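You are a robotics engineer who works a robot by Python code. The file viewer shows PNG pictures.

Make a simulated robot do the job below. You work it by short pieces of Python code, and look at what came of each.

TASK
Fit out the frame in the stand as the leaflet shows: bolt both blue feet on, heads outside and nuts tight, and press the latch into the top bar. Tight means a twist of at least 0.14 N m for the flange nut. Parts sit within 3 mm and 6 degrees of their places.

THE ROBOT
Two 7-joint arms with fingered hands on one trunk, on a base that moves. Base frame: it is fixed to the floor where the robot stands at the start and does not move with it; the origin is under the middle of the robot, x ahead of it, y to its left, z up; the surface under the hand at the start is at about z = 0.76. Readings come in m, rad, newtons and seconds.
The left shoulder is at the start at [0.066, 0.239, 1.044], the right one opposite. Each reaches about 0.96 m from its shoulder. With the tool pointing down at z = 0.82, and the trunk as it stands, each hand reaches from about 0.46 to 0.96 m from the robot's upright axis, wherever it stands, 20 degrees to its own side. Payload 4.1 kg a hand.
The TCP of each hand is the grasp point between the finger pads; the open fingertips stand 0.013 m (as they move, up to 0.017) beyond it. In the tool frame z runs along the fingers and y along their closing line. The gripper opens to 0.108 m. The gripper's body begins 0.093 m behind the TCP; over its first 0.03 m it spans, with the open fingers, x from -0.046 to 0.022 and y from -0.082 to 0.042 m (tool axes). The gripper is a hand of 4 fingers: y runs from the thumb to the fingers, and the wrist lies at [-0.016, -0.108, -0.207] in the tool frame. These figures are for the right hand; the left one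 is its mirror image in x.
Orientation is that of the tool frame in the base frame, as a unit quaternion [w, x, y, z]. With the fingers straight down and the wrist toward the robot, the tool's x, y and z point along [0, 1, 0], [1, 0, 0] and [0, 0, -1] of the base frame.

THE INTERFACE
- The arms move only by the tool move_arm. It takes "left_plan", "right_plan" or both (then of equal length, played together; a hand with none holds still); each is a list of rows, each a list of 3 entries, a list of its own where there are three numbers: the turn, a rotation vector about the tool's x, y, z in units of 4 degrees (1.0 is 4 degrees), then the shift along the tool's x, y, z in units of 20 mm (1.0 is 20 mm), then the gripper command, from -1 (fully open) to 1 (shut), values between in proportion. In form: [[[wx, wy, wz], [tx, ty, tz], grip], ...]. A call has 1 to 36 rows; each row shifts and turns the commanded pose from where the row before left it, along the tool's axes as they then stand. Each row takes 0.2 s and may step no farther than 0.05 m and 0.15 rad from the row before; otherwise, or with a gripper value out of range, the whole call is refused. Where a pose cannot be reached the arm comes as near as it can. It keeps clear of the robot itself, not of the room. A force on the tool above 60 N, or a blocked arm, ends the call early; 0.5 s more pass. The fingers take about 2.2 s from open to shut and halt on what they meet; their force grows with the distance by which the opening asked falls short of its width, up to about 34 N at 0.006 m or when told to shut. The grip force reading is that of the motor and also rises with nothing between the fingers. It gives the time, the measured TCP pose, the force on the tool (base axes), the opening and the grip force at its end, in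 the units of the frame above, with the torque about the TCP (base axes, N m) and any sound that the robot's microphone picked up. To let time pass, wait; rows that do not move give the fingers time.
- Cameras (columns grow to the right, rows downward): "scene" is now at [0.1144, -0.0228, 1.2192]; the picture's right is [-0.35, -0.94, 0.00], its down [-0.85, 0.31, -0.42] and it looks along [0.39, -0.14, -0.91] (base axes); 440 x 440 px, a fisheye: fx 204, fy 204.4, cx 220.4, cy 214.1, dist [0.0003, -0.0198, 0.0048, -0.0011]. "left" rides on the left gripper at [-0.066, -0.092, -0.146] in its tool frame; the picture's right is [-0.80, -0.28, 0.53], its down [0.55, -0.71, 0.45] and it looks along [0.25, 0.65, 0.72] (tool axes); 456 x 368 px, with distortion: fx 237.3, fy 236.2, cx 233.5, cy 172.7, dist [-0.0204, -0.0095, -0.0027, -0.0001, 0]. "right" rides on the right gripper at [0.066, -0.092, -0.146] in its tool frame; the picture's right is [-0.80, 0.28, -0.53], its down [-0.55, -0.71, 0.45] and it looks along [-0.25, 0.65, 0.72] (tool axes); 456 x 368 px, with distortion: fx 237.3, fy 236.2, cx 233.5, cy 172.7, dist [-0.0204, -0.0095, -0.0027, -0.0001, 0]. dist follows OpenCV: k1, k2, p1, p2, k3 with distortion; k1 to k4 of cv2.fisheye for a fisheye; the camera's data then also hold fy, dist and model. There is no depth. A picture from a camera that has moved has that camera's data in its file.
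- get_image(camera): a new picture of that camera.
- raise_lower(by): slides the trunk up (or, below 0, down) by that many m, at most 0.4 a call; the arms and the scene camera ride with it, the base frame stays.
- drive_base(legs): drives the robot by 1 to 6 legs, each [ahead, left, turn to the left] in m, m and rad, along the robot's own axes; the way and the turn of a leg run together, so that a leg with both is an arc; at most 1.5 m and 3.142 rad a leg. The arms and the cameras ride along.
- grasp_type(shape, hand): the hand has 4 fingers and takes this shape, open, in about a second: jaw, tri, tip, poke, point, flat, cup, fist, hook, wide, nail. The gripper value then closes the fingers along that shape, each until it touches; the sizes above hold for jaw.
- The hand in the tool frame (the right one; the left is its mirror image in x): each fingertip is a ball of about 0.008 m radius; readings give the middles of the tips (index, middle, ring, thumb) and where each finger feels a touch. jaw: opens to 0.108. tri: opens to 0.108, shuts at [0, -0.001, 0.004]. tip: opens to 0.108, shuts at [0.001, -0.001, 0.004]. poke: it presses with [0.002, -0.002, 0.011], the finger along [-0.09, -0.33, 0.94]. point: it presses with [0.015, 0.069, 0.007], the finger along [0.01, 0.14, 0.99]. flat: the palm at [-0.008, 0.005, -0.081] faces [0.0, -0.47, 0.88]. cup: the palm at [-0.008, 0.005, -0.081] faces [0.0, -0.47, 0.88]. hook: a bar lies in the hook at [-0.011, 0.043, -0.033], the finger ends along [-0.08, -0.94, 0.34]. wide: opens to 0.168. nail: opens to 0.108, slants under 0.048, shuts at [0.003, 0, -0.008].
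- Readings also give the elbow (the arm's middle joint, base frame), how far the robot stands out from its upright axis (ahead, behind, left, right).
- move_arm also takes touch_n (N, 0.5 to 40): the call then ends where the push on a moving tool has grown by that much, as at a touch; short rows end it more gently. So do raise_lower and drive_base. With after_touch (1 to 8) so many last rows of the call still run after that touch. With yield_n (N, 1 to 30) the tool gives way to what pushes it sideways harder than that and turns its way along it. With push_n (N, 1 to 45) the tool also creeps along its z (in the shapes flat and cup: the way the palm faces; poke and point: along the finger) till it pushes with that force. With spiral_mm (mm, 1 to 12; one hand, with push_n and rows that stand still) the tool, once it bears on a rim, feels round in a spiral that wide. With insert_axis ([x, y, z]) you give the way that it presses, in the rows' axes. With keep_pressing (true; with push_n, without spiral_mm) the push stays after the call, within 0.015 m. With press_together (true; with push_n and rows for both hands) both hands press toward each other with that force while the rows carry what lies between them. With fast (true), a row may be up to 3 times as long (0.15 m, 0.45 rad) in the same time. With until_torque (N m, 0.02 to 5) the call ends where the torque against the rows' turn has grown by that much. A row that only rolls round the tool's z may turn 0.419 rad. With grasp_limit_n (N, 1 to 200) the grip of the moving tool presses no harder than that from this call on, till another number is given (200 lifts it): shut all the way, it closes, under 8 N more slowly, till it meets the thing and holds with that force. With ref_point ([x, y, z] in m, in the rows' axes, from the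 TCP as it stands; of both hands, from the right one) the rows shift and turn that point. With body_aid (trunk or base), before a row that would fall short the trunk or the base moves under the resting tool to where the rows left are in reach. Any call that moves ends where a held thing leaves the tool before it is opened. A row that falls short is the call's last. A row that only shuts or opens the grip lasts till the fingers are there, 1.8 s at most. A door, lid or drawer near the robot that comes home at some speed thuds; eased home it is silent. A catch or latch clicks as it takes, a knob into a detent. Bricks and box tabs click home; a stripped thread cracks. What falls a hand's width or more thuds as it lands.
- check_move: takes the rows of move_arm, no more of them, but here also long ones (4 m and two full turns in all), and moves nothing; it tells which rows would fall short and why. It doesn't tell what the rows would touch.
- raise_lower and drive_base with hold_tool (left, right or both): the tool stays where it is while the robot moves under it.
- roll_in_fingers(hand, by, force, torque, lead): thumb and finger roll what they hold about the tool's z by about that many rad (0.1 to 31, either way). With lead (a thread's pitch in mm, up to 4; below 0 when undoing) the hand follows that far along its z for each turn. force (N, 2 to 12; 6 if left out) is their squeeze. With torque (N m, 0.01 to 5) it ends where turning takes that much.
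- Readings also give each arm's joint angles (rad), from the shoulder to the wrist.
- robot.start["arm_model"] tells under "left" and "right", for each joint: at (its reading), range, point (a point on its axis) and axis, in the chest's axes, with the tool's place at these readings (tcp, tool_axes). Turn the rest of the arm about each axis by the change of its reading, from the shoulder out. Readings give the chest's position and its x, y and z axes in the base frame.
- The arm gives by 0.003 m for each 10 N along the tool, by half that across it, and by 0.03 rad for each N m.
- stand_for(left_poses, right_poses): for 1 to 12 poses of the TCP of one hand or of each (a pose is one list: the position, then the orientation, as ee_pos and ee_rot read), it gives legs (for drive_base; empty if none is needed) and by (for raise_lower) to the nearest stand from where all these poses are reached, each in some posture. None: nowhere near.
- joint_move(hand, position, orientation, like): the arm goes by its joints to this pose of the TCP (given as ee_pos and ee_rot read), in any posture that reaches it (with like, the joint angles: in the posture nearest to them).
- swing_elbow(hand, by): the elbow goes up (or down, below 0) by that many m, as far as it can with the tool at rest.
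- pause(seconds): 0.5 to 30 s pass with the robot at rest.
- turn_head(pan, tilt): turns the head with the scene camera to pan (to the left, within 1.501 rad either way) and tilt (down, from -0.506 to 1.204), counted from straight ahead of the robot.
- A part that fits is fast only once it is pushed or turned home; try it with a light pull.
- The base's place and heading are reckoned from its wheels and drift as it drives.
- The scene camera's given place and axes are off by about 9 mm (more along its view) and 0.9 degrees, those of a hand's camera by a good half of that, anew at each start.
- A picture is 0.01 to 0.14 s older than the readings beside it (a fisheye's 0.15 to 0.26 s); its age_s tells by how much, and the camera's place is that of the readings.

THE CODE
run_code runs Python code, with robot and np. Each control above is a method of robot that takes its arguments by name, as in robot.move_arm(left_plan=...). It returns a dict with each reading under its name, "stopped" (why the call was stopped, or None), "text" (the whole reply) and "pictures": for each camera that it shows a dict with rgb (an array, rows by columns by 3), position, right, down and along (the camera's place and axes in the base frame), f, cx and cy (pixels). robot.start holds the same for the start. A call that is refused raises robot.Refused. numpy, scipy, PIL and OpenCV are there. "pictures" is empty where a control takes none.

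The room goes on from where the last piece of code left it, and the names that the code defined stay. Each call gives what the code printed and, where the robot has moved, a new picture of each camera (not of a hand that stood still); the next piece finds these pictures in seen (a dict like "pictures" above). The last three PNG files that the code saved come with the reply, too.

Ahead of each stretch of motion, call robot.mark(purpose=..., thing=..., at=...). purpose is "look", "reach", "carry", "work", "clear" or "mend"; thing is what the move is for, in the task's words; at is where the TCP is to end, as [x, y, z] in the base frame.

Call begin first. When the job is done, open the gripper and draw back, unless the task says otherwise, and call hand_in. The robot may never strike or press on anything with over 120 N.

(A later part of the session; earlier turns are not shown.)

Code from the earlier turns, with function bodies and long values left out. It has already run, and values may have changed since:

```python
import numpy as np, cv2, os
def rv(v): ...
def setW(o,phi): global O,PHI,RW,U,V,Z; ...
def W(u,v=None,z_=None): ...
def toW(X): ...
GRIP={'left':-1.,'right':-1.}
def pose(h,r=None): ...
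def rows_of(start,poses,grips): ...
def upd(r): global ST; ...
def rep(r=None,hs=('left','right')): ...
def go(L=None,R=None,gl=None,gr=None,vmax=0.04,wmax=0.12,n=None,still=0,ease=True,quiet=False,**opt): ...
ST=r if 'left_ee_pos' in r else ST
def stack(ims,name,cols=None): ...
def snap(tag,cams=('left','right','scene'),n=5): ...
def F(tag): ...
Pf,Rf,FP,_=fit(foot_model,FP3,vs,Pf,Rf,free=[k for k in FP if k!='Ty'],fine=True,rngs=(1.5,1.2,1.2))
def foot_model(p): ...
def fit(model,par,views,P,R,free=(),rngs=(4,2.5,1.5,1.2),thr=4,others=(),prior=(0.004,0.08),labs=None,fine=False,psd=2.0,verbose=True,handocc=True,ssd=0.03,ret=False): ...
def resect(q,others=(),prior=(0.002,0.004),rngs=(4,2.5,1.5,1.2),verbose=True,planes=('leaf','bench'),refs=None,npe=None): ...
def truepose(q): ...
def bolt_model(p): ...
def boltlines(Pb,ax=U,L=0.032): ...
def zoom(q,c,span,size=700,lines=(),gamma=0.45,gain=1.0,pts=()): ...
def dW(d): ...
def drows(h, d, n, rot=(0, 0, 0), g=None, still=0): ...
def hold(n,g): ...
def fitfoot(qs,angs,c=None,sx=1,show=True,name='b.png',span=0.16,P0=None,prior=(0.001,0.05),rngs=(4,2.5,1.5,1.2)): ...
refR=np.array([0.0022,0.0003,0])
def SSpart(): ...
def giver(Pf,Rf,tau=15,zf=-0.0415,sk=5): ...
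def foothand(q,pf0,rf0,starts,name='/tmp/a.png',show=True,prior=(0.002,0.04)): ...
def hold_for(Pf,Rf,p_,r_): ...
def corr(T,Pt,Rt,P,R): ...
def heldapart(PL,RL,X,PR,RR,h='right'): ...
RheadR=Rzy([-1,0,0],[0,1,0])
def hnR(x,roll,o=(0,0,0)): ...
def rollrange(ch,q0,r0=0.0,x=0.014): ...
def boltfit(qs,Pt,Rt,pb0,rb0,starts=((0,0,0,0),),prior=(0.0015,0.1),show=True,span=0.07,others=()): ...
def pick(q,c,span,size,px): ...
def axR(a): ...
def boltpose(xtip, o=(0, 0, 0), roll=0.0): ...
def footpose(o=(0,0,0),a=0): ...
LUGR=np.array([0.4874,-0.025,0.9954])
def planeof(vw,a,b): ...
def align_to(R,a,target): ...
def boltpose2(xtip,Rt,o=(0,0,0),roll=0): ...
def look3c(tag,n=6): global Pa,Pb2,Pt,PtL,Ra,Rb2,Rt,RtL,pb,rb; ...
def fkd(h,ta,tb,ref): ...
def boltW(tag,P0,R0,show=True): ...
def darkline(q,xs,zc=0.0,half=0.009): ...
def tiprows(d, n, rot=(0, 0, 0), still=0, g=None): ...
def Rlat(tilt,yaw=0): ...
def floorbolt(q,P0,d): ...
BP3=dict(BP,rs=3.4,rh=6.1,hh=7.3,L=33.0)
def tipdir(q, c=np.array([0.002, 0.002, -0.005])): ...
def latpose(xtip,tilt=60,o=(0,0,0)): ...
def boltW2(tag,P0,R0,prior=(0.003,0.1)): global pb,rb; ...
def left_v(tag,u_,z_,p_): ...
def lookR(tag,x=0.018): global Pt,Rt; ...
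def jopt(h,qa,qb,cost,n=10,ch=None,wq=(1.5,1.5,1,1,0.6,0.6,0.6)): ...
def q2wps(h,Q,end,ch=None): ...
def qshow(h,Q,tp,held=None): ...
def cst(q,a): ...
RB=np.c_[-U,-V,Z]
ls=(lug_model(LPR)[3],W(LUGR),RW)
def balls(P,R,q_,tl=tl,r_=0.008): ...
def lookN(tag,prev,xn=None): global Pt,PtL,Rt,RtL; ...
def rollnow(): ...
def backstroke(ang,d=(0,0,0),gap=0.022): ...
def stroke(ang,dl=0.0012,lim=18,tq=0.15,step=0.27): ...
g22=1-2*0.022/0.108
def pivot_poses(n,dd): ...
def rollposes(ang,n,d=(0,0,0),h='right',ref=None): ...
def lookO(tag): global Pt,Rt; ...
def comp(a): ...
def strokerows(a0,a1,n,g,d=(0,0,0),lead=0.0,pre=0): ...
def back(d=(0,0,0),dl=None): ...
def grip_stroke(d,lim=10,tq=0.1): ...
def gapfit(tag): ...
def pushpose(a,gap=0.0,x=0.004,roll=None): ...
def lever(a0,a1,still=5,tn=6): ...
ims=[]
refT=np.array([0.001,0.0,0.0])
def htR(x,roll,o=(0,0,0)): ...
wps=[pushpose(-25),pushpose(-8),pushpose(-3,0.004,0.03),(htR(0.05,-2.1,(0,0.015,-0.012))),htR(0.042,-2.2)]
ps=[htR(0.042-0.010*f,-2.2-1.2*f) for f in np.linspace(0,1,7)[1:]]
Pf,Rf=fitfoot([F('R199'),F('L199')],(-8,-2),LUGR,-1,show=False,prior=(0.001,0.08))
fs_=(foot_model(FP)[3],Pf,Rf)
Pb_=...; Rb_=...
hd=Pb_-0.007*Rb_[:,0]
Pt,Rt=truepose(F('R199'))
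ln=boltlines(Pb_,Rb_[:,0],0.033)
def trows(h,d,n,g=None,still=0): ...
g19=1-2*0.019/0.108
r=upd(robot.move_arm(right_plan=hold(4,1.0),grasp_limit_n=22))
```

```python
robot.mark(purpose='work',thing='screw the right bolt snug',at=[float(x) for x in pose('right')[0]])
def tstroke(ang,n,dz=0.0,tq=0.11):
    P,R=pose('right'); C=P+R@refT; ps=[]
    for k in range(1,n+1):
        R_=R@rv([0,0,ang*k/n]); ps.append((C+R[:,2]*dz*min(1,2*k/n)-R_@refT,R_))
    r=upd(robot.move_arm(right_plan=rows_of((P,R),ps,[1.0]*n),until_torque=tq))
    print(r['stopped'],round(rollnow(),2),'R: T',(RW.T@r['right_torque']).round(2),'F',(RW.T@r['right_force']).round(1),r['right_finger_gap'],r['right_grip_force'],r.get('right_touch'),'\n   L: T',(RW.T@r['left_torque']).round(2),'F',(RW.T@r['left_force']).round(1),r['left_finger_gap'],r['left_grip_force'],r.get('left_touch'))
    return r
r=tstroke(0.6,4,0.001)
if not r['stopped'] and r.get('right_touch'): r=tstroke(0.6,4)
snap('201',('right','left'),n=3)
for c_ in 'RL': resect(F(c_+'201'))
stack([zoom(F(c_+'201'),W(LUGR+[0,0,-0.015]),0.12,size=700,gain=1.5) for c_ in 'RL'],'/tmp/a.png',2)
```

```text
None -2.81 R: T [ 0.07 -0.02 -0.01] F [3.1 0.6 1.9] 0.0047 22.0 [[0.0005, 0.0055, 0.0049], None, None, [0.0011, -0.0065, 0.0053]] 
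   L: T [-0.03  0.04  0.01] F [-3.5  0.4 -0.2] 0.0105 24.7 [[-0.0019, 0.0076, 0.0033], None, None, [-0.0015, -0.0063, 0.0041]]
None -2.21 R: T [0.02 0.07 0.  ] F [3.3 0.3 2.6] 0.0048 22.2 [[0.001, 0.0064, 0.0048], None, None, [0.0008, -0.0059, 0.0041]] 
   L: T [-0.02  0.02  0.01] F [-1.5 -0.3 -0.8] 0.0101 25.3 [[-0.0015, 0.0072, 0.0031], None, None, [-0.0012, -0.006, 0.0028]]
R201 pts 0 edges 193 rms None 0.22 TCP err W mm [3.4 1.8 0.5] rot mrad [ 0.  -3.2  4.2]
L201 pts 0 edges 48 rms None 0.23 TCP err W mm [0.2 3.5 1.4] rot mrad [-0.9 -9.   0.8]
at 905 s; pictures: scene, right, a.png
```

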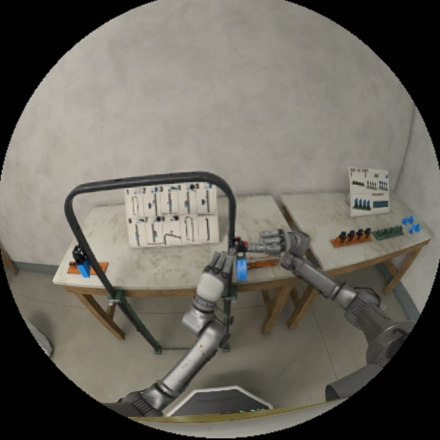

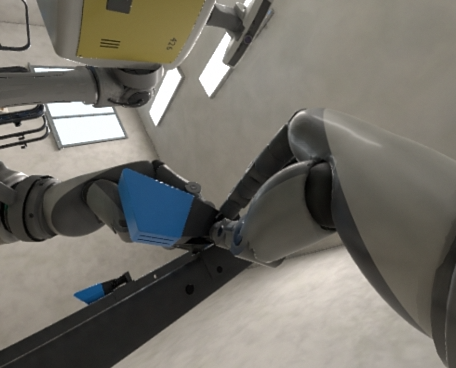

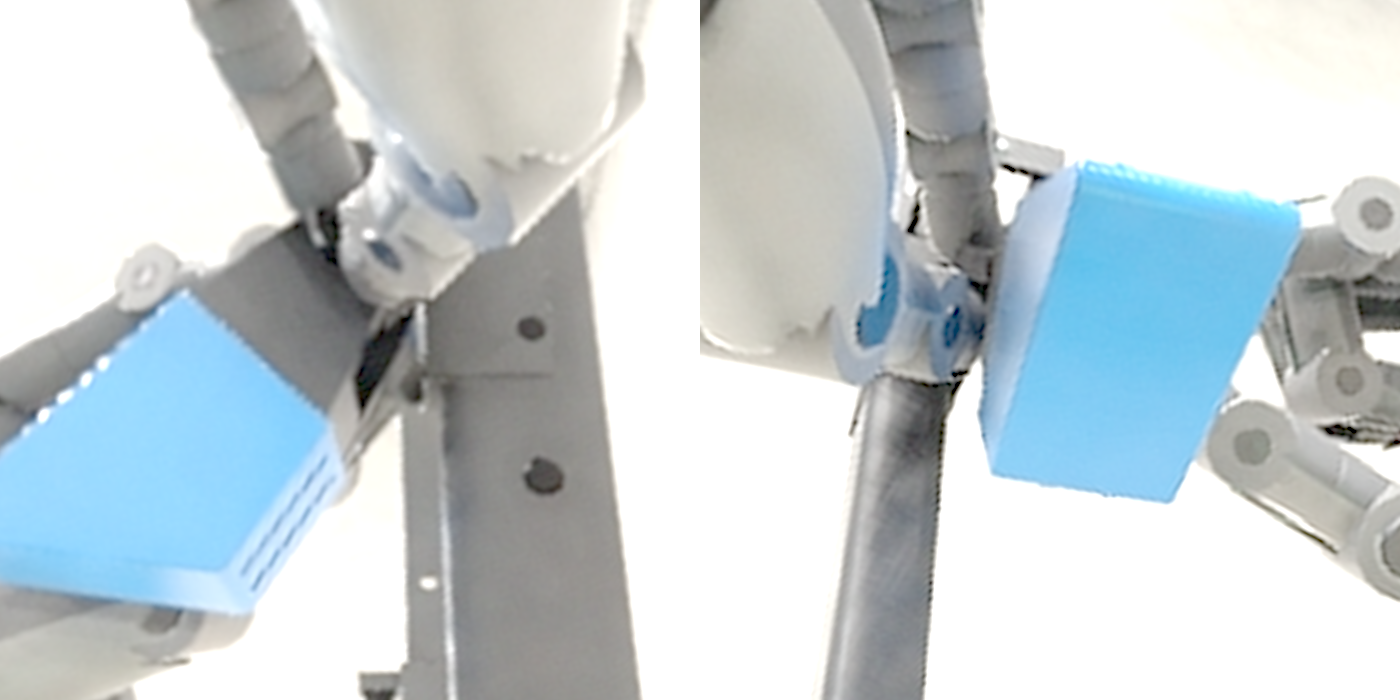

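```python
for k in range(3):
    r=tstroke(0.5,3,tq=0.08)
    t=r.get('right_touch')
    if r['stopped'] or not t or not t[0] or not t[3] or abs(U@r['left_torque'])>0.1: break
snap('202',('right','left'),n=3)
for c_ in 'RL': resect(F(c_+'202'))
stack([zoom(F(c_+'202'),W(LUGR+[0,0,-0.015]),0.12,size=700,gain=1.5) for c_ in 'RL'],'/tmp/a.png',2)
```

```text
None -1.71 R: T [ 0.05  0.09 -0.01] F [5.5 1.  0.7] 0.0045 21.8 [[0.0006, 0.0072, 0.0065], None, None, [0.0001, -0.0061, 0.0044]] 
   L: T [-0.03 -0.   -0.02] F [-2.4 -0.3 -1. ] 0.0101 25.3 [[-0.0005, 0.0071, 0.0022], None, None, [-0.0024, -0.0057, 0.0032]]
None -1.21 R: T [ 0.04  0.1  -0.03] F [4.5 0.2 2.4] 0.0048 22.1 [[0.0001, 0.0075, 0.0062], None, None, [0.0008, -0.0057, 0.0038]] 
   L: T [ 0.02 -0.    0.  ] F [-2.7 -0.5 -2. ] 0.0101 24.9 [[-0.001, 0.007, 0.0032], None, None, [-0.0012, -0.0059, 0.0028]]
stopped in row 3 (right hand): the torque grew by the amount asked; the commanded pose is now the measured one -0.71 R: T [ 0.06 -0.   -0.01] F [1.3 0.9 0.4] 0.0043 21.9 [[0.0024, 0.0068, 0.0053], None, None, [0.0023, -0.0075, 0.0061]] 
   L: T [-0.01  0.02  0.02] F [ 0.1 -0.6 -0.4] 0.0101 24.9 [[-0.0009, 0.0074, 0.0034], None, None, [-0.0011, -0.0059, 0.0035]]
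R202 pts 45 edges 102 rms 0.16 0.2 TCP err W mm [-0.2  1.5 -1.3] rot mrad [ 5.7 -1.2  0.6]
L202 pts 0 edges 52 rms None 0.24 TCP err W mm [0.4 0.4 0.6] rot mrad [ 2.5 -2.3  2.8]
at 913 s; pictures: scene, right, a.png
```

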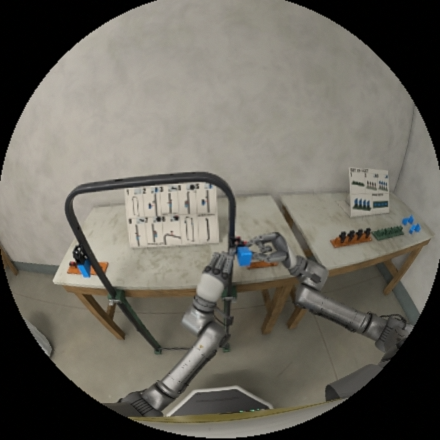

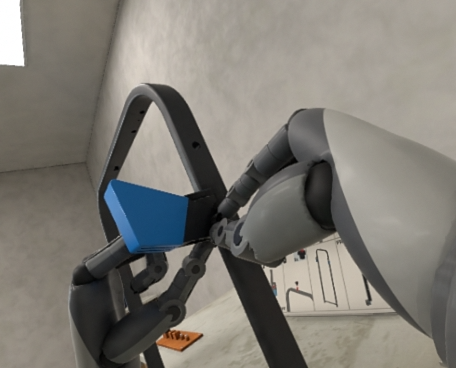

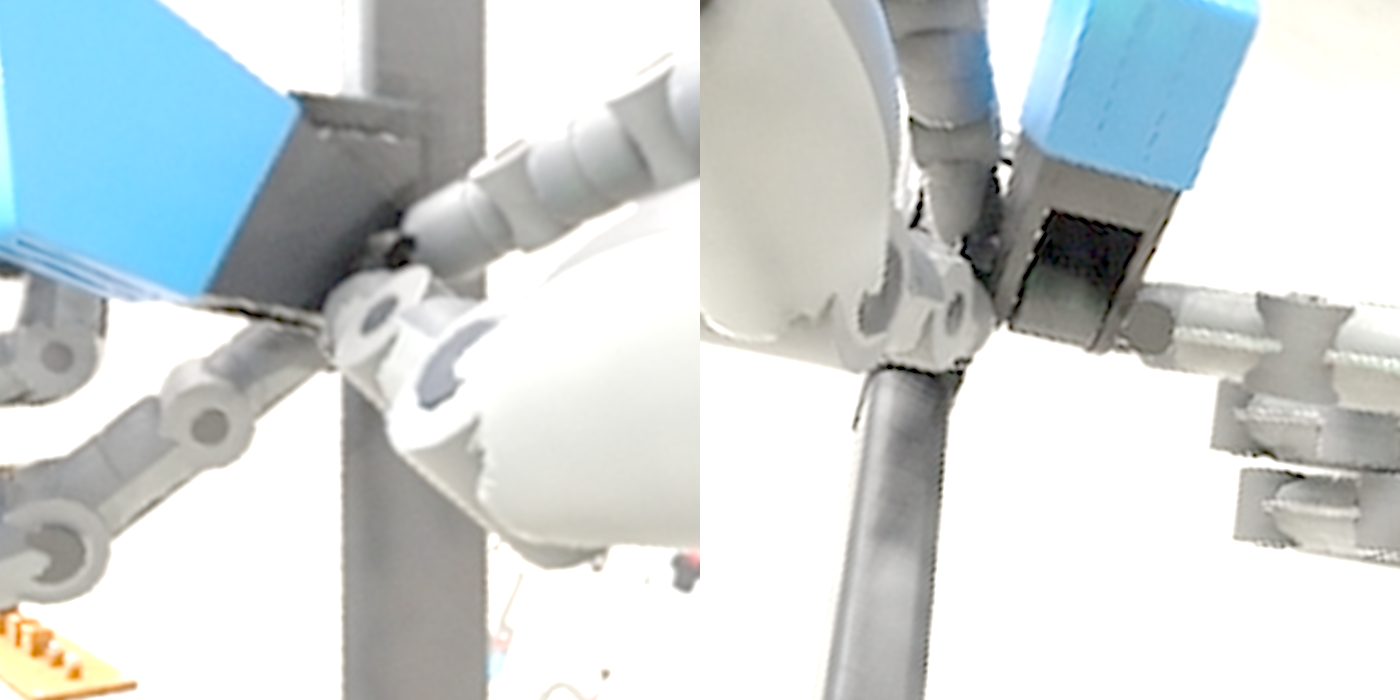

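```python
P,R=pose('right'); C=P+R@refT; ps=[(P,R)]
for f in np.linspace(0,1,10)[1:]:
    R_=R@rv([0,0,-2.7*f]); ps.append((C+dW([0.010*min(1,max(0,f-0.3)*2),0,0])-R_@refT,R_))
r=upd(robot.move_arm(right_plan=rows_of((P,R),ps,[g19]*len(ps))+hold(2,g19))); GRIP['right']=g19; rep(r)
snap('203',('right','left'),n=5)
for c_ in 'RL': resect(F(c_+'203'))
stack([zoom(F('L'+t),W(LUGR+[0.0,0,0]),0.06,size=480,gain=1.8) for t in('189','196','203')]+[zoom(F('R203'),W(LUGR+[0.015,0,0]),0.06,size=480,gain=1.8),zoom(F('R203'),W(LUGR),0.2,size=480,gain=1.5),zoom(F('L203'),W(LUGR),0.2,size=480,gain=1.5)],'/tmp/a.png',3)
```

```text
Traceback (most recent call last):
  File "code426", line 4, in <module>
    r=upd(robot.move_arm(right_plan=rows_of((P,R),ps,[g19]*len(ps))+hold(2,g19))); GRIP['right']=g19; rep(r)
          ~~~~~~~~~~~~~~^^^^^^^^^^^^^^^^^^^^^^^^^^^^^^^^^^^^^^^^^^^^^^^^^^^^^^^^
Refused: row 5 steps farther than a row can; nothing moved
at 916 s; pictures: scene
```

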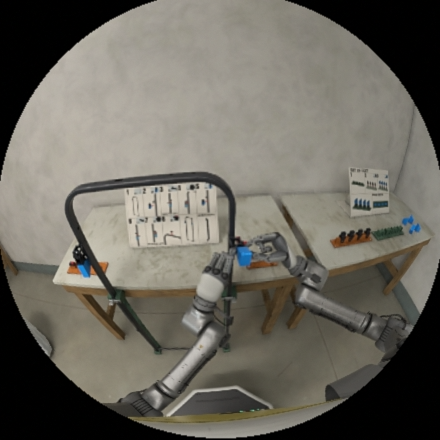

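```python
P,R=pose('right'); C=P+R@refT; ps=[(P,R)]
for a,dx in [(-0.2,0),(-0.5,0),(-0.8,0),(-1.1,0),(-1.4,0),(-1.7,0),(-1.84,0.003),(-1.98,0.006),(-2.12,0.009),(-2.42,0.009),(-2.7,0.009)]:
    R_=R@rv([0,0,a]); ps.append((C+dW([dx,0,0])-R_@refT,R_))
r=upd(robot.move_arm(right_plan=rows_of((P,R),ps,[g19]*len(ps))+hold(2,g19))); GRIP['right']=g19; rep(r)
snap('203',('right','left'),n=5)
for c_ in 'RL': resect(F(c_+'203'))
stack([zoom(F('L'+t),W(LUGR+[0.0,0,0]),0.06,size=480,gain=1.8) for t in('189','196','203')]+[zoom(F('R203'),W(LUGR+[0.015,0,0]),0.06,size=480,gain=1.8),zoom(F('R203'),W(LUGR),0.2,size=480,gain=1.5),zoom(F('L203'),W(LUGR),0.2,size=480,gain=1.5)],'/tmp/a.png',3)
```

```text
t 924.5 stopped: None
  left W [ 0.4662 -0.028   0.9965] z [0.504 0.821 0.268] y [ 0.002 -0.311  0.95 ] F [-0.1  0.4  0. ] T [-0.01 -0.02  0.02] gap 0.0101 gf 24.6 q [0.075, -0.035, -0.737, 1.709, 0.059, 0.696, -0.319]
  right W [ 0.5195 -0.025   0.9953] z [-1.     0.013 -0.003] y [-0.011 -0.963 -0.268] F [ 0.8 -0.3 -0.1] T [ 0.01 -0.01  0.03] gap 0.0205 gf 0.0 q [0.641, 0.742, -0.504, 1.311, -0.806, 1.826, -0.201]
  * left_mean force [0.04, 0.33, -0.14]
  * left_touch [[-0.001, 0.0065, 0.0033], None, None, [-0.0007, -0.0059, 0.0028]]
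  * right_mean force [0.0, -0.1, -0.54]
  * right joints allow a turn about the tool's z of [6.283, -2.967]
R203 pts 0 edges 263 rms None 0.24 TCP err W mm [ 1.9 -0.2  0.1] rot mrad [ 4.1 -3.   3.5]
L203 pts 0 edges 69 rms None 0.27 TCP err W mm [0.3 2.9 1.8] rot mrad [ 0.8 -8.5  1.8]
at 925 s; pictures: scene, right, a.png
```

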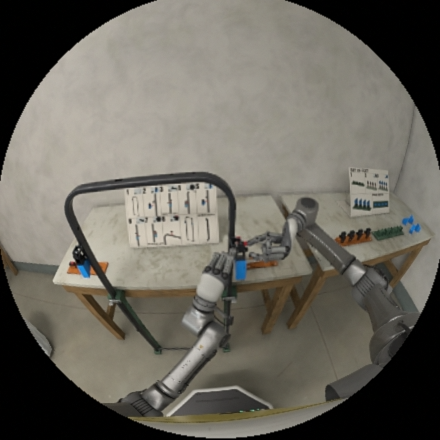

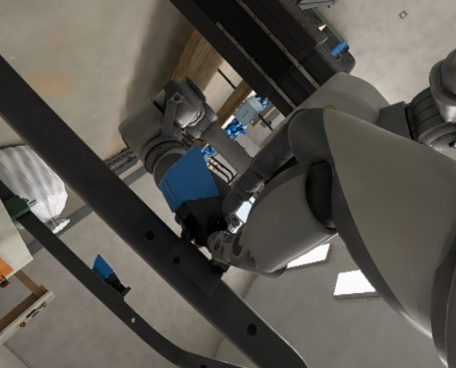

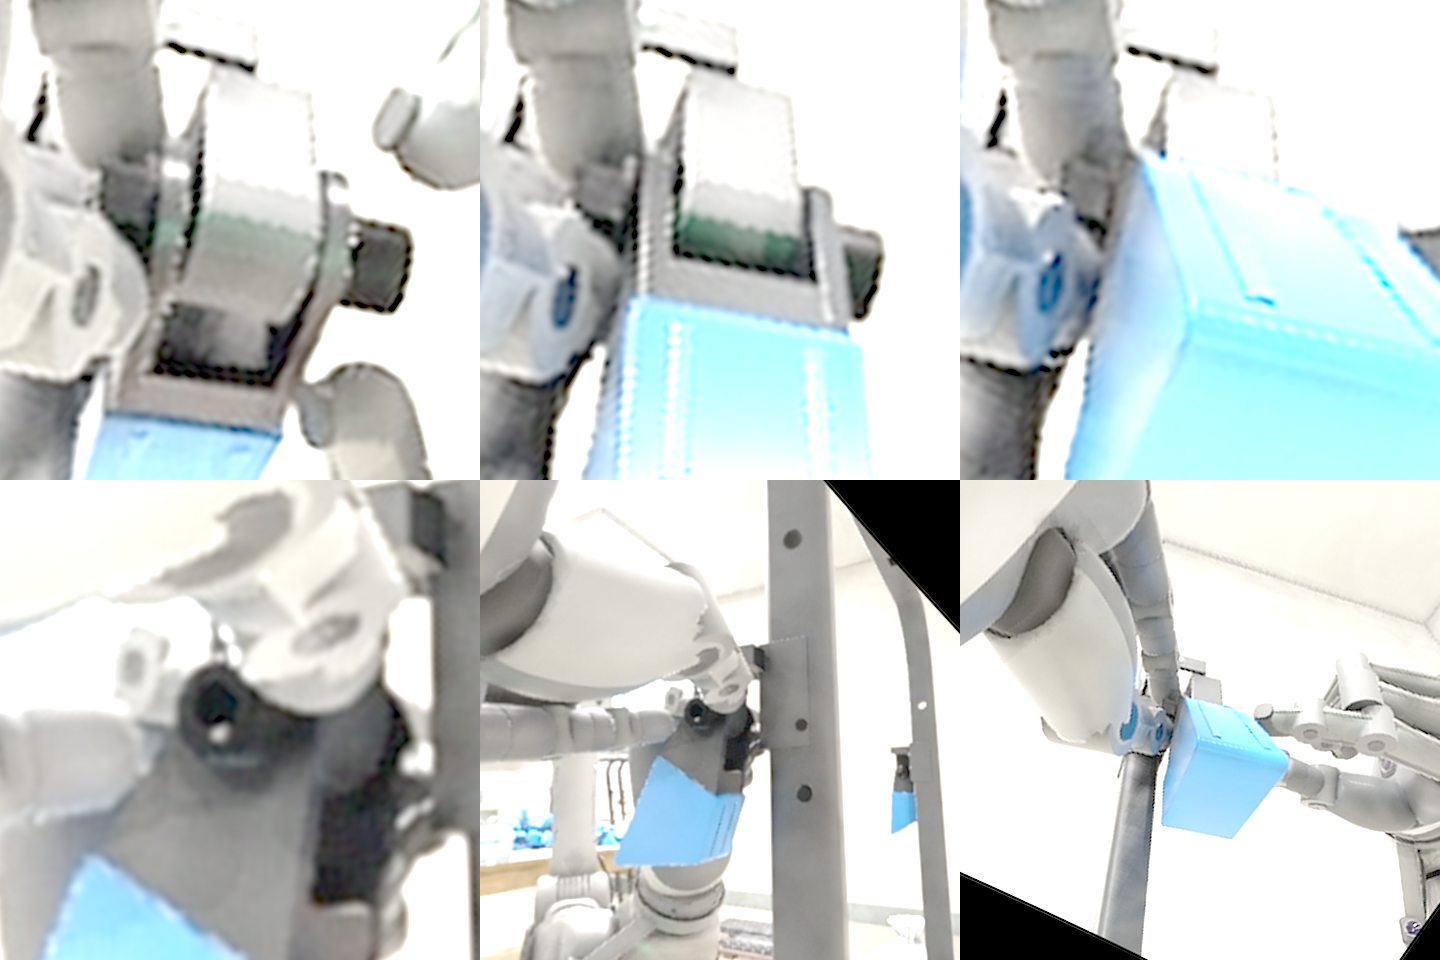

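```python
Pf,Rf=fitfoot([F('R203'),F('L203')],(-40,-33),LUGR,-1,show=False,prior=(0.001,0.08)); fs_=(foot_model(FP)[3],Pf,Rf)
Pb_,Rb_,_,_=fit(bolt_model,BP3,[(F('R203'),None)],W(LUGR+[0.0135,0,0]),RB,fine=True,others=[ls,fs_],prior=(0.001,0.03),ssd=0.005,rngs=(2.5,1.5,1.2),handocc=False)
hd=Pb_-0.007*Rb_[:,0]; Pt,Rt=truepose(F('R203')); hh=Rt.T@(hd-Pt); print('head top',((toW(hd)-LUGR)*1000).round(1),'head in hand',(hh*1000).round(1))
ln=boltlines(Pb_,Rb_[:,0],0.033)
stack([zoom(F('R203'),hd,0.05,size=480,gain=1.8,lines=ln),zoom(F('R199'),hd,0.05,size=480,gain=1.8,lines=ln)],'/tmp/a.png',2)
```

```text
-40 score 81.1 rel to lug mm [0.1  0.61 1.61] rot deg [-39.32   2.03   3.13]
-33 score 143.9 rel to lug mm [0.89 0.24 0.69] rot deg [-30.88   2.39   4.53]
n [23] rms px 0.23 moved mm [ 0.1 -0.2  0.5] deg [-0.1  0.4 -0.2] sd [0.69 0.67 0.25] [1.69 1.59 1.69] scale [-0.] {}
head top [20.6 -0.2  0.6] head in hand [-0.7 -0.1 13.4]
at 925 s; pictures: a.png
```

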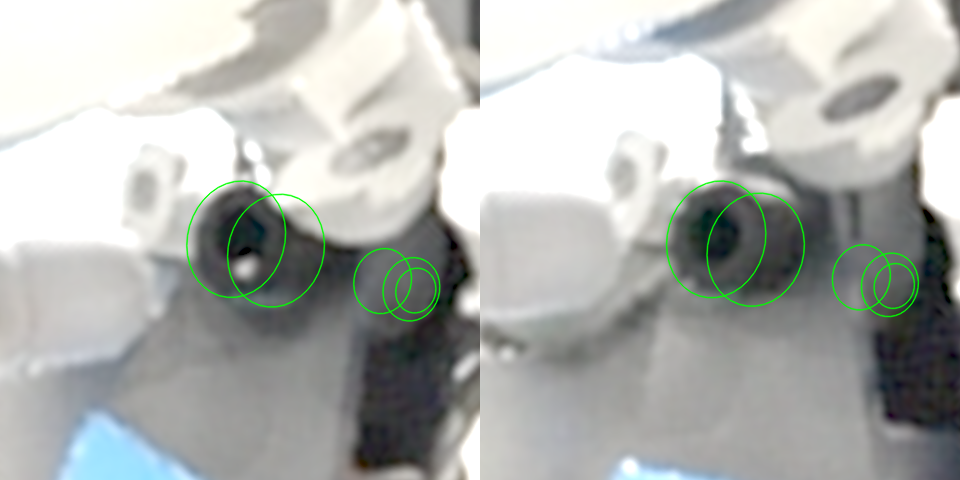

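```python
r=upd(robot.move_arm(right_plan=trows('right',[-0.0012,0.0,0.005],2,g=g19)+trows('right',[0,0,0.0065],2,g=g19,still=1)+hold(4,1.0),grasp_limit_n=22)); GRIP['right']=1.0; rep(r,['right'])
t=r.get('right_touch')
if t and t[0] and t[3]:
  for k in range(5):
    r=tstroke(0.54,3,tq=0.12)
    t=r.get('right_touch')
    if r['stopped'] or not t or not t[0] or not t[3] or U@r['left_torque']<-0.085: break
snap('204',('right','left'),n=3)
for c_ in 'RL': resect(F(c_+'204'))
stack([zoom(F(c_+'204'),W(LUGR+[0,0,-0.015]),0.12,size=700,gain=1.5) for c_ in 'RL'],'/tmp/a.png',2)
```

```text
t 932.1 stopped: None
  right W [ 0.5125 -0.0265  0.991 ] z [-1.     0.008 -0.011] y [-0.005 -0.965 -0.262] F [ 8.9 -0.8 -2.5] T [ 0.   -0.05  0.08] gap 0.0017 gf 21.9 q [0.644, 0.73, -0.513, 1.321, -0.815, 1.81, -0.187]
  * left_mean force [-3.03, 1.58, 0.38]
  * left_touch [[-0.0026, 0.0073, 0.0029], None, None, [-0.0008, -0.0072, 0.0048]]
  * right_mean force [8.71, -0.49, -0.54]
  * right_touch [[0.001, 0.0058, 0.0074], None, None, [-0.0025, -0.005, 0.0044]]
  * right joints allow a turn about the tool's z of [6.283, -2.967]
None -2.87 R: T [ 0.06 -0.13  0.06] F [  7.2  -3.  -12.5] 0.0014 21.6 None 
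   L: T [-0.03 -0.06  0.  ] F [-2.6  0.7 -1.9] 0.0102 24.9 [[-0.0029, 0.0073, 0.003], None, None, [-0.0018, -0.007, 0.0028]]
R204 pts 0 edges 171 rms None 0.34 TCP err W mm [-4.4 -1.1  1.9] rot mrad [-1.2 -2.4  1.8]
L204 pts 0 edges 63 rms None 0.19 TCP err W mm [1.7 1.8 4.4] rot mrad [ 1.1 -3.7  1.5]
at 933 s; pictures: scene, right, a.png
```

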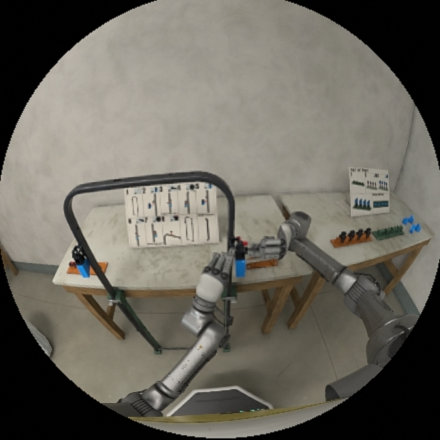

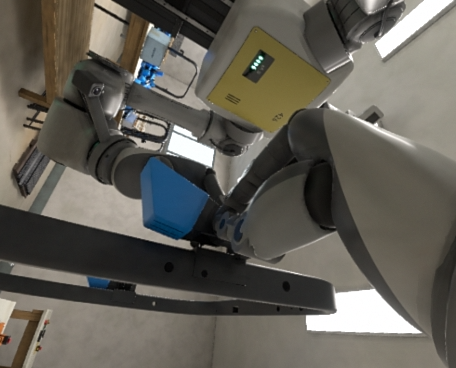

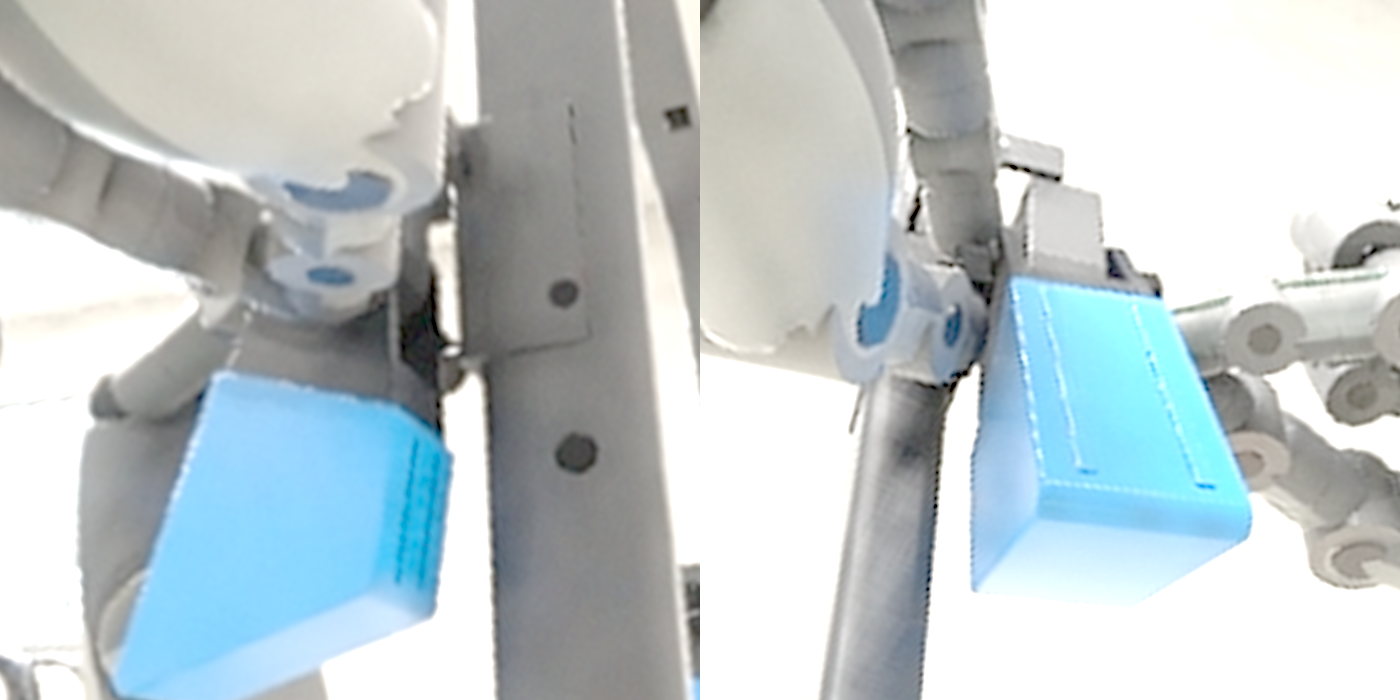

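```python
robot.mark(purpose='mend',thing='take hold of the bolt head again',at=[float(x) for x in pose('right')[0]+dW([0.006,0,0.006])])
r=upd(robot.move_arm(right_plan=drows('right',[0.002,0,-0.004],1,g=g22)+hold(1,g22)+drows('right',[0.006,0,0.004],2,g=g22,still=2))); GRIP['right']=g22; rep(r)
def headlook(tag,angs):
    global Pf,Rf,hd,Pt,Rt,hh
    snap(tag,('right','left'),n=5)
    for c_ in 'RL': resect(F(c_+tag))
    Pf,Rf=fitfoot([F('R'+tag),F('L'+tag)],angs,LUGR,-1,show=False,prior=(0.001,0.08)); fs_=(foot_model(FP)[3],Pf,Rf)
    Pb_,Rb_,_,_=fit(bolt_model,BP3,[(F('R'+tag),None)],Pf+Rf[:,0]*0.0124,RB,fine=True,others=[ls,fs_],prior=(0.001,0.03),ssd=0.005,rngs=(2.5,1.5,1.2),handocc=False)
    hd=Pb_-0.007*Rb_[:,0]; Pt,Rt=truepose(F('R'+tag)); hh=Rt.T@(hd-Pt); print('head top',((toW(hd)-LUGR)*1000).round(1),'head in hand',(hh*1000).round(1),'tips',np.array(ST['right_fingertips'])[[0,3]].tolist())
    ln=boltlines(Pb_,Rb_[:,0],0.033)
    stack([zoom(F('R'+tag),hd,0.05,size=480,gain=1.8,lines=ln),zoom(F('L'+tag),W(LUGR),0.07,size=480,gain=1.8),zoom(F('R'+tag),W(LUGR),0.16,size=480,gain=1.5)],'/tmp/a.png',3)
headlook('205',(-25,-18,-10))
```

```text
t 935.1 stopped: None
  left W [ 0.4664 -0.0272  0.994 ] z [0.502 0.822 0.268] y [ 0.001 -0.311  0.95 ] F [-0.1  0.4  0.3] T [ 0.01 -0.01 -0.02] gap 0.0102 gf 25.1 q [0.075, -0.035, -0.737, 1.707, 0.059, 0.696, -0.319]
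  right W [ 0.5156 -0.0246  0.996 ] z [-1.     0.01  -0.002] y [-0.011 -0.964  0.265] F [0.1 0.2 0.9] T [-0.02 -0.02 -0.01] gap 0.0216 gf 0.1 q [0.621, 0.682, -0.574, 1.234, -0.534, 1.817, 0.201]
  * left_mean force [-0.08, 0.2, 0.21]
  * left_touch [[-0.0021, 0.0067, 0.004], None, None, [-0.0015, -0.0073, 0.0028]]
  * right_mean force [-0.31, -0.03, -0.06]
  * right joints allow a turn about the tool's z of [5.76, -3.491]
R205 pts 0 edges 216 rms None 0.26 TCP err W mm [-7.6 -2.8  4.6] rot mrad [ 6.2 -6.9 -0.5]
code12:7: RuntimeWarning: overflow encountered in cast
  m=proj(p,X.reshape(-1,3)).reshape(ny,nx,2).astype(np.float32)
L205 pts 0 edges 50 rms None 0.29 TCP err W mm [0.7 1.1 2.5] rot mrad [ 2.8 -1.   2.1]
-25 score 83.4 rel to lug mm [1.44 1.02 0.05] rot deg [-26.28   1.93  -0.98]
-18 score 113.1 rel to lug mm [ 0.85  0.12 -0.16] rot deg [-17.09   0.7    4.17]
-10 score 149.8 rel to lug mm [0.54 0.89 0.95] rot deg [-12.1    0.91  -0.47]
n [27] rms px 0.17 moved mm [-0.4  0.5 -0.3] deg [ 0.1 -0.3 -0.5] sd [0.69 0.47 0.42] [1.61 1.56 1.46] scale [-0.] {}
head top [19.5  1.2  0.4] head in hand [ 3.7 -4.7  1.1] tips [[0.0003, 0.0181, 0.0048], [-0.0011, -0.0204, 0.0032]]
at 935 s; pictures: scene, right, a.png
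```

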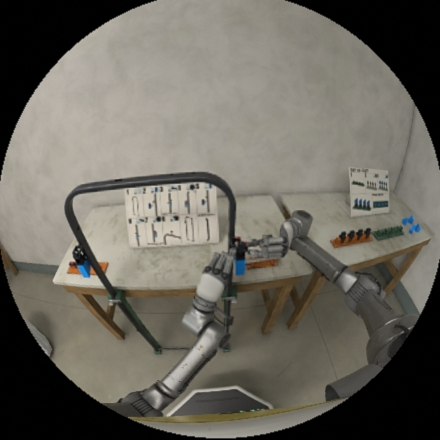

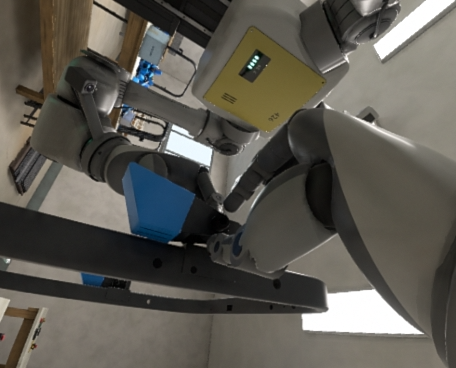

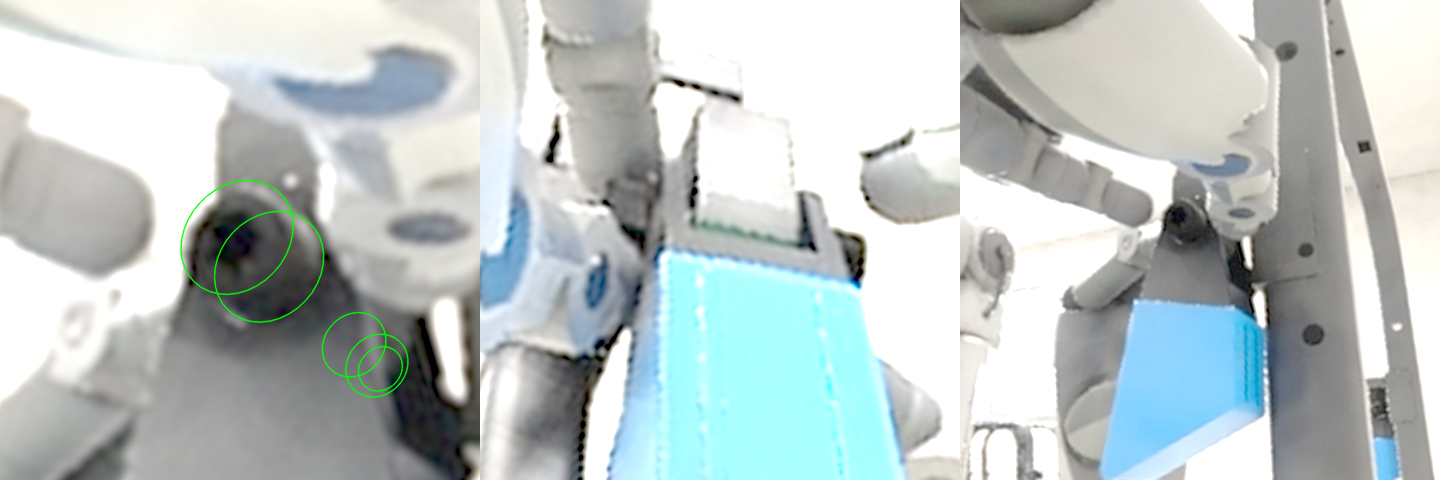

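```python
r=upd(robot.move_arm(right_plan=trows('right',[-0.0006,0.0005,0.003],1,g=g19)+trows('right',[0,0,0.0045],3,g=g19,still=1),touch_n=2)); GRIP['right']=g19; rep(r,['right'])
r=upd(robot.move_arm(right_plan=hold(4,1.0),grasp_limit_n=10)); GRIP['right']=1.0; rep(r,['right']); print(np.array(r['right_fingertips'])[[0,3]].tolist())
```

```text
t 941.5 stopped: None
  right W [ 0.5063 -0.0259  0.9958] z [-1.     0.01  -0.002] y [-0.011 -0.964  0.265] F [1.4 0.6 0.6] T [-0.   -0.02  0.03] gap 0.022 gf 5.1 q [0.623, 0.672, -0.579, 1.244, -0.539, 1.799, 0.204]
  * left_touch [[-0.0025, 0.0066, 0.0034], None, None, [-0.0012, -0.0067, 0.0036]]
  * right_touch [[0.0006, 0.0112, 0.0064], None, None, [0.0028, -0.011, 0.0062]]
  * right joints allow a turn about the tool's z of [5.76, -3.491]
t 942.9 stopped: None
  right W [ 0.5067 -0.0261  0.996 ] z [-1.     0.01  -0.002] y [-0.011 -0.964  0.265] F [3.5 0.6 1.1] T [0.   0.01 0.  ] gap 0.0194 gf 5.0 q [0.621, 0.674, -0.578, 1.246, -0.539, 1.799, 0.204]
  * left_mean force [-0.75, -0.3, 0.06]
  * left_touch [[-0.0015, 0.0068, 0.0028], None, None, [-0.0007, -0.0068, 0.0025]]
  * right_mean force [2.59, 0.89, 0.75]
  * right_touch [[0.0012, 0.0119, 0.0073], None, None, [0.0019, -0.0104, 0.0064]]
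  * right joints allow a turn about the tool's z of [5.76, -3.491]
[[0.0012, 0.0159, 0.0038], [-0.0004, -0.0162, 0.0034]]
at 943 s; pictures: scene, right
```

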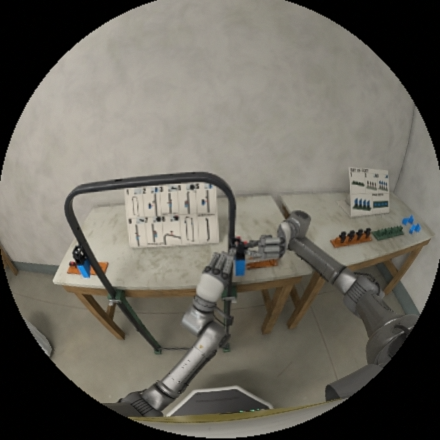

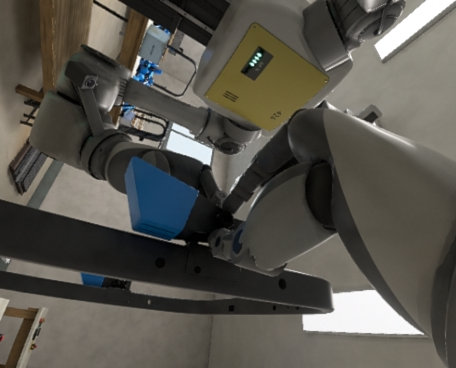

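```python
g24=1-2*0.025/0.108
r=upd(robot.move_arm(right_plan=trows('right',[0,0,-0.0052],2,g=g24,still=1)+hold(5,1.0),grasp_limit_n=12)); GRIP['right']=1.0; rep(r,['right']); print(np.array(r['right_fingertips'])[[0,3]].tolist())
```

```text
t 950.0 stopped: None
  right W [ 0.5129 -0.0243  0.9972] z [-1.     0.01  -0.002] y [-0.011 -0.964  0.265] F [ 0.7 -0.7  0.2] T [-0.04  0.03  0.  ] gap 0.0099 gf 12.3 q [0.625, 0.679, -0.578, 1.236, -0.536, 1.812, 0.202]
  * left_mean force [-0.17, 0.61, 0.13]
  * left_touch [[-0.0014, 0.0068, 0.0035], None, None, [-0.0005, -0.0073, 0.0038]]
  * right_mean force [0.06, -0.04, 0.09]
  * right_touch [[0.0029, 0.0066, 0.0031], None, None, [0.0007, -0.0036, 0.0031]]
  * right joints allow a turn about the tool's z of [5.76, -3.491]
[[0.0009, 0.012, 0.0035], [0.0014, -0.0097, 0.0035]]
at 950 s; pictures: scene, right
```

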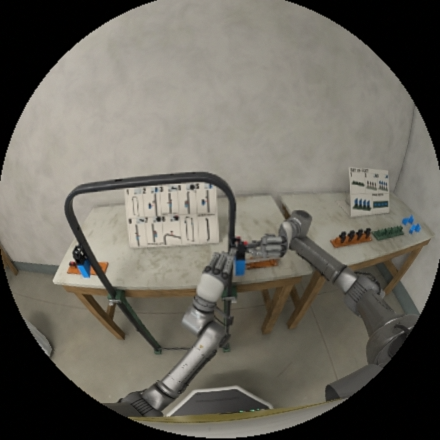

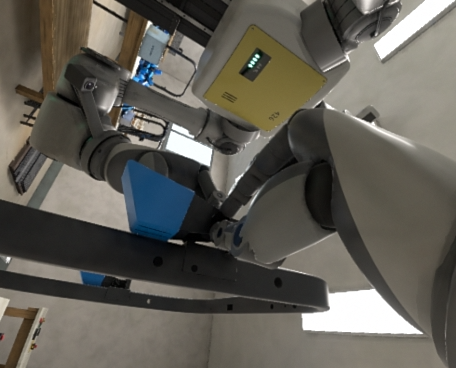

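```python
robot.mark(purpose='work',thing='screw the right bolt snug',at=[float(x) for x in pose('right')[0]])
r=upd(robot.move_arm(right_plan=hold(2,1.0),grasp_limit_n=20))
for k in range(4):
    r=tstroke(0.54,3,dz=0.0005 if k==0 else 0,tq=0.12)
    t=r.get('right_touch')
    if r['stopped'] or not t or not t[0] or not t[3] or U@r['left_torque']<-0.085: break
snap('206',('right','left'),n=3)
for c_ in 'RL': resect(F(c_+'206'),verbose=False)
stack([zoom(F(c_+'206'),W(LUGR+[0,0,-0.015]),0.12,size=700,gain=1.5) for c_ in 'RL'],'/tmp/a.png',2)
```

```text
None -2.33 R: T [ 0.06  0.07 -0.01] F [10.1 -0.2  2.6] 0.0089 19.8 None 
   L: T [-0.03  0.08  0.05] F [-4.1  0.8 -1.8] 0.0094 25.5 [[-0.0013, 0.007, 0.0026], None, None, [-0.0008, -0.0079, 0.0053]]
at 952 s; pictures: scene, right, a.png
```

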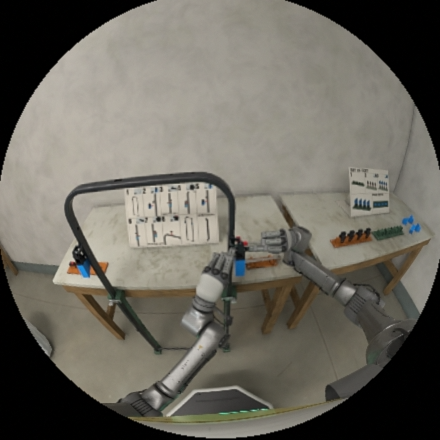

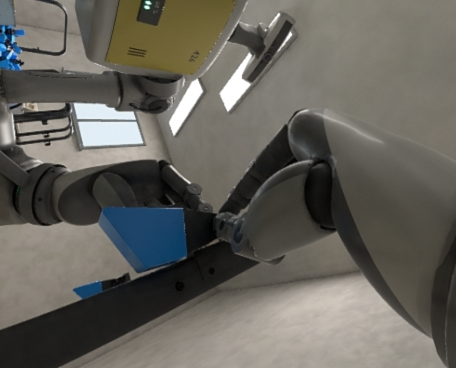

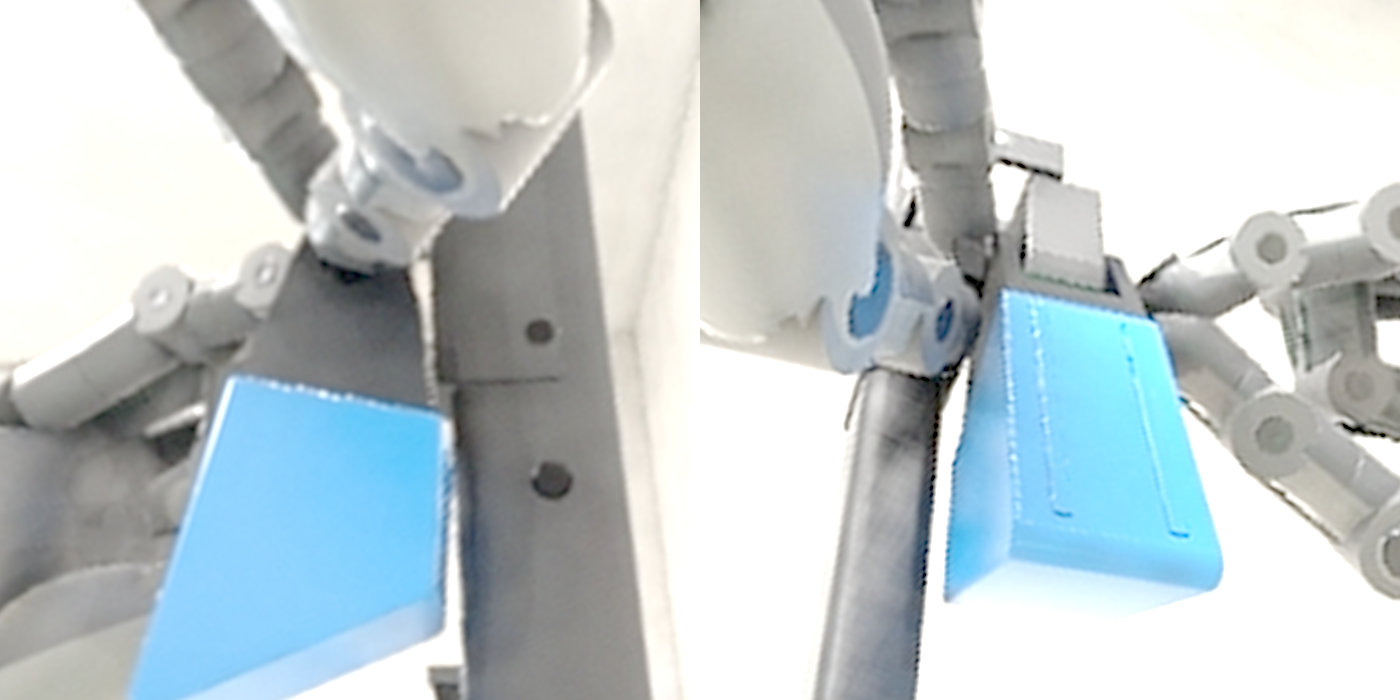

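```python
snap('207',('left',),n=12); F('L207')['e']=F('L206')['e'].copy()
ims=[]
for t in('196','205','204','207'):
    q=F('L'+t); P_,R_=truepose(q); ims.append(zoom(q,P_+R_@np.array([-0.006,-0.0005,0.0075]),0.03,size=360,gain=2.2))
for t in('196','205','204','207'):
    q=F('L'+t); P_,R_=truepose(q); ims.append(zoom(q,P_+R_@np.array([-0.016,-0.0005,0.013]),0.06,size=360,gain=1.6))
stack(ims,'/tmp/a.png',4)
```

```text
at 956 s; pictures: a.png
```

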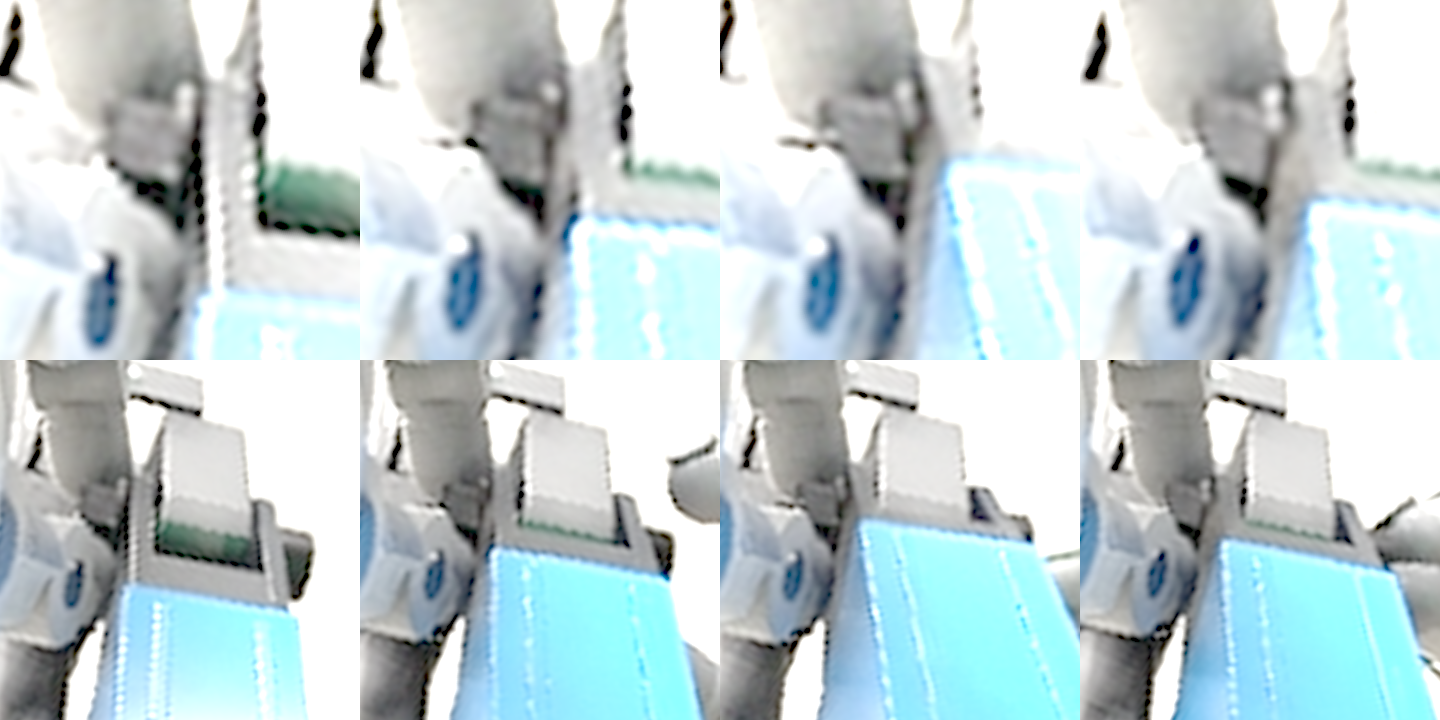

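```python
robot.mark(purpose='mend',thing='take hold of the bolt head with the nails',at=[float(x) for x in hnR(0.016,-5.6)[0]])
r=upd(robot.move_arm(right_plan=drows('right',[0.016,0,0],3)))
r=upd(robot.grasp_type(shape='nail',hand='right')); GRIP['right']=-1.0
a0=rollnow(); P,R=pose('right'); C=toW(P+R@refR)-LUGR; print(a0,C)
ps=[hnR(C[0]-0.0008*k,a0+(-5.6-a0)*f,np.r_[0,C[1:]]*(1-f)) for k,f in enumerate(np.linspace(0,1,11)[1:])]
ps+=[hnR(0.026,-5.6),hnR(0.022,-5.6),hnR(0.022,-5.6)]
r=upd(robot.move_arm(right_plan=rows_of((P,R),ps,[-0.4,0.1,0.5]+[g22]*10))); GRIP['right']=g22; rep(r)
headlook('208',(-18,-10))
```

```text
-2.3313411095171968 [ 0.0379 -0.0029 -0.0008]
t 961.6 stopped: None
  left W [ 0.4643 -0.0285  0.9954] z [0.504 0.821 0.268] y [ 0.002 -0.311  0.95 ] F [-0.4  0.1 -0.1] T [0.04 0.04 0.04] gap 0.0093 gf 25.1 q [0.075, -0.035, -0.737, 1.705, 0.061, 0.698, -0.319]
  right W [ 0.5106 -0.0256  0.9941] z [-1.     0.009  0.001] y [ 0.006  0.776 -0.631] F [-0.4  0.6 -0.3] T [0.02 0.01 0.03] gap 0.0224 gf 0.1 q [0.188, 0.712, -0.084, 1.95, -1.639, 0.995, -1.696]
  * left_touch [[-0.0006, 0.0069, 0.0032], None, None, [-0.0012, -0.0057, 0.0028]]
  * right joints allow a turn about the tool's z of [6.283, -0.873]
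R208 pts 262 edges 317 rms 0.09 0.29 TCP err W mm [-0.1  1.2 -1. ] rot mrad [-0.8  1.3 -0.4]
L208 pts 0 edges 80 rms None 0.21 TCP err W mm [ 1.3  0.9 -0.5] rot mrad [ 2.5 -1.3  6.6]
-18 score 95.1 rel to lug mm [ 0.23  0.42 -3.03] rot deg [-18.12  -0.     0.96]
-10 score 111.8 rel to lug mm [ 0.33  0.55 -1.06] rot deg [-14.8    1.14  -3.86]
n [22] rms px 0.22 moved mm [-0.9 -0.7  0.5] deg [ 0.2 -0.2 -0.7] sd [0.81 0.15 0.56] [1.65 1.68 1.46] scale [-0.002] {}
head top [18.8 -1.  -0.7] head in hand [ 0.2 -2.3  4.3] tips [[0.0019, 0.0191, -0.0077], [0.0007, -0.0194, -0.0093]]
at 962 s; pictures: scene, right, a.png
```

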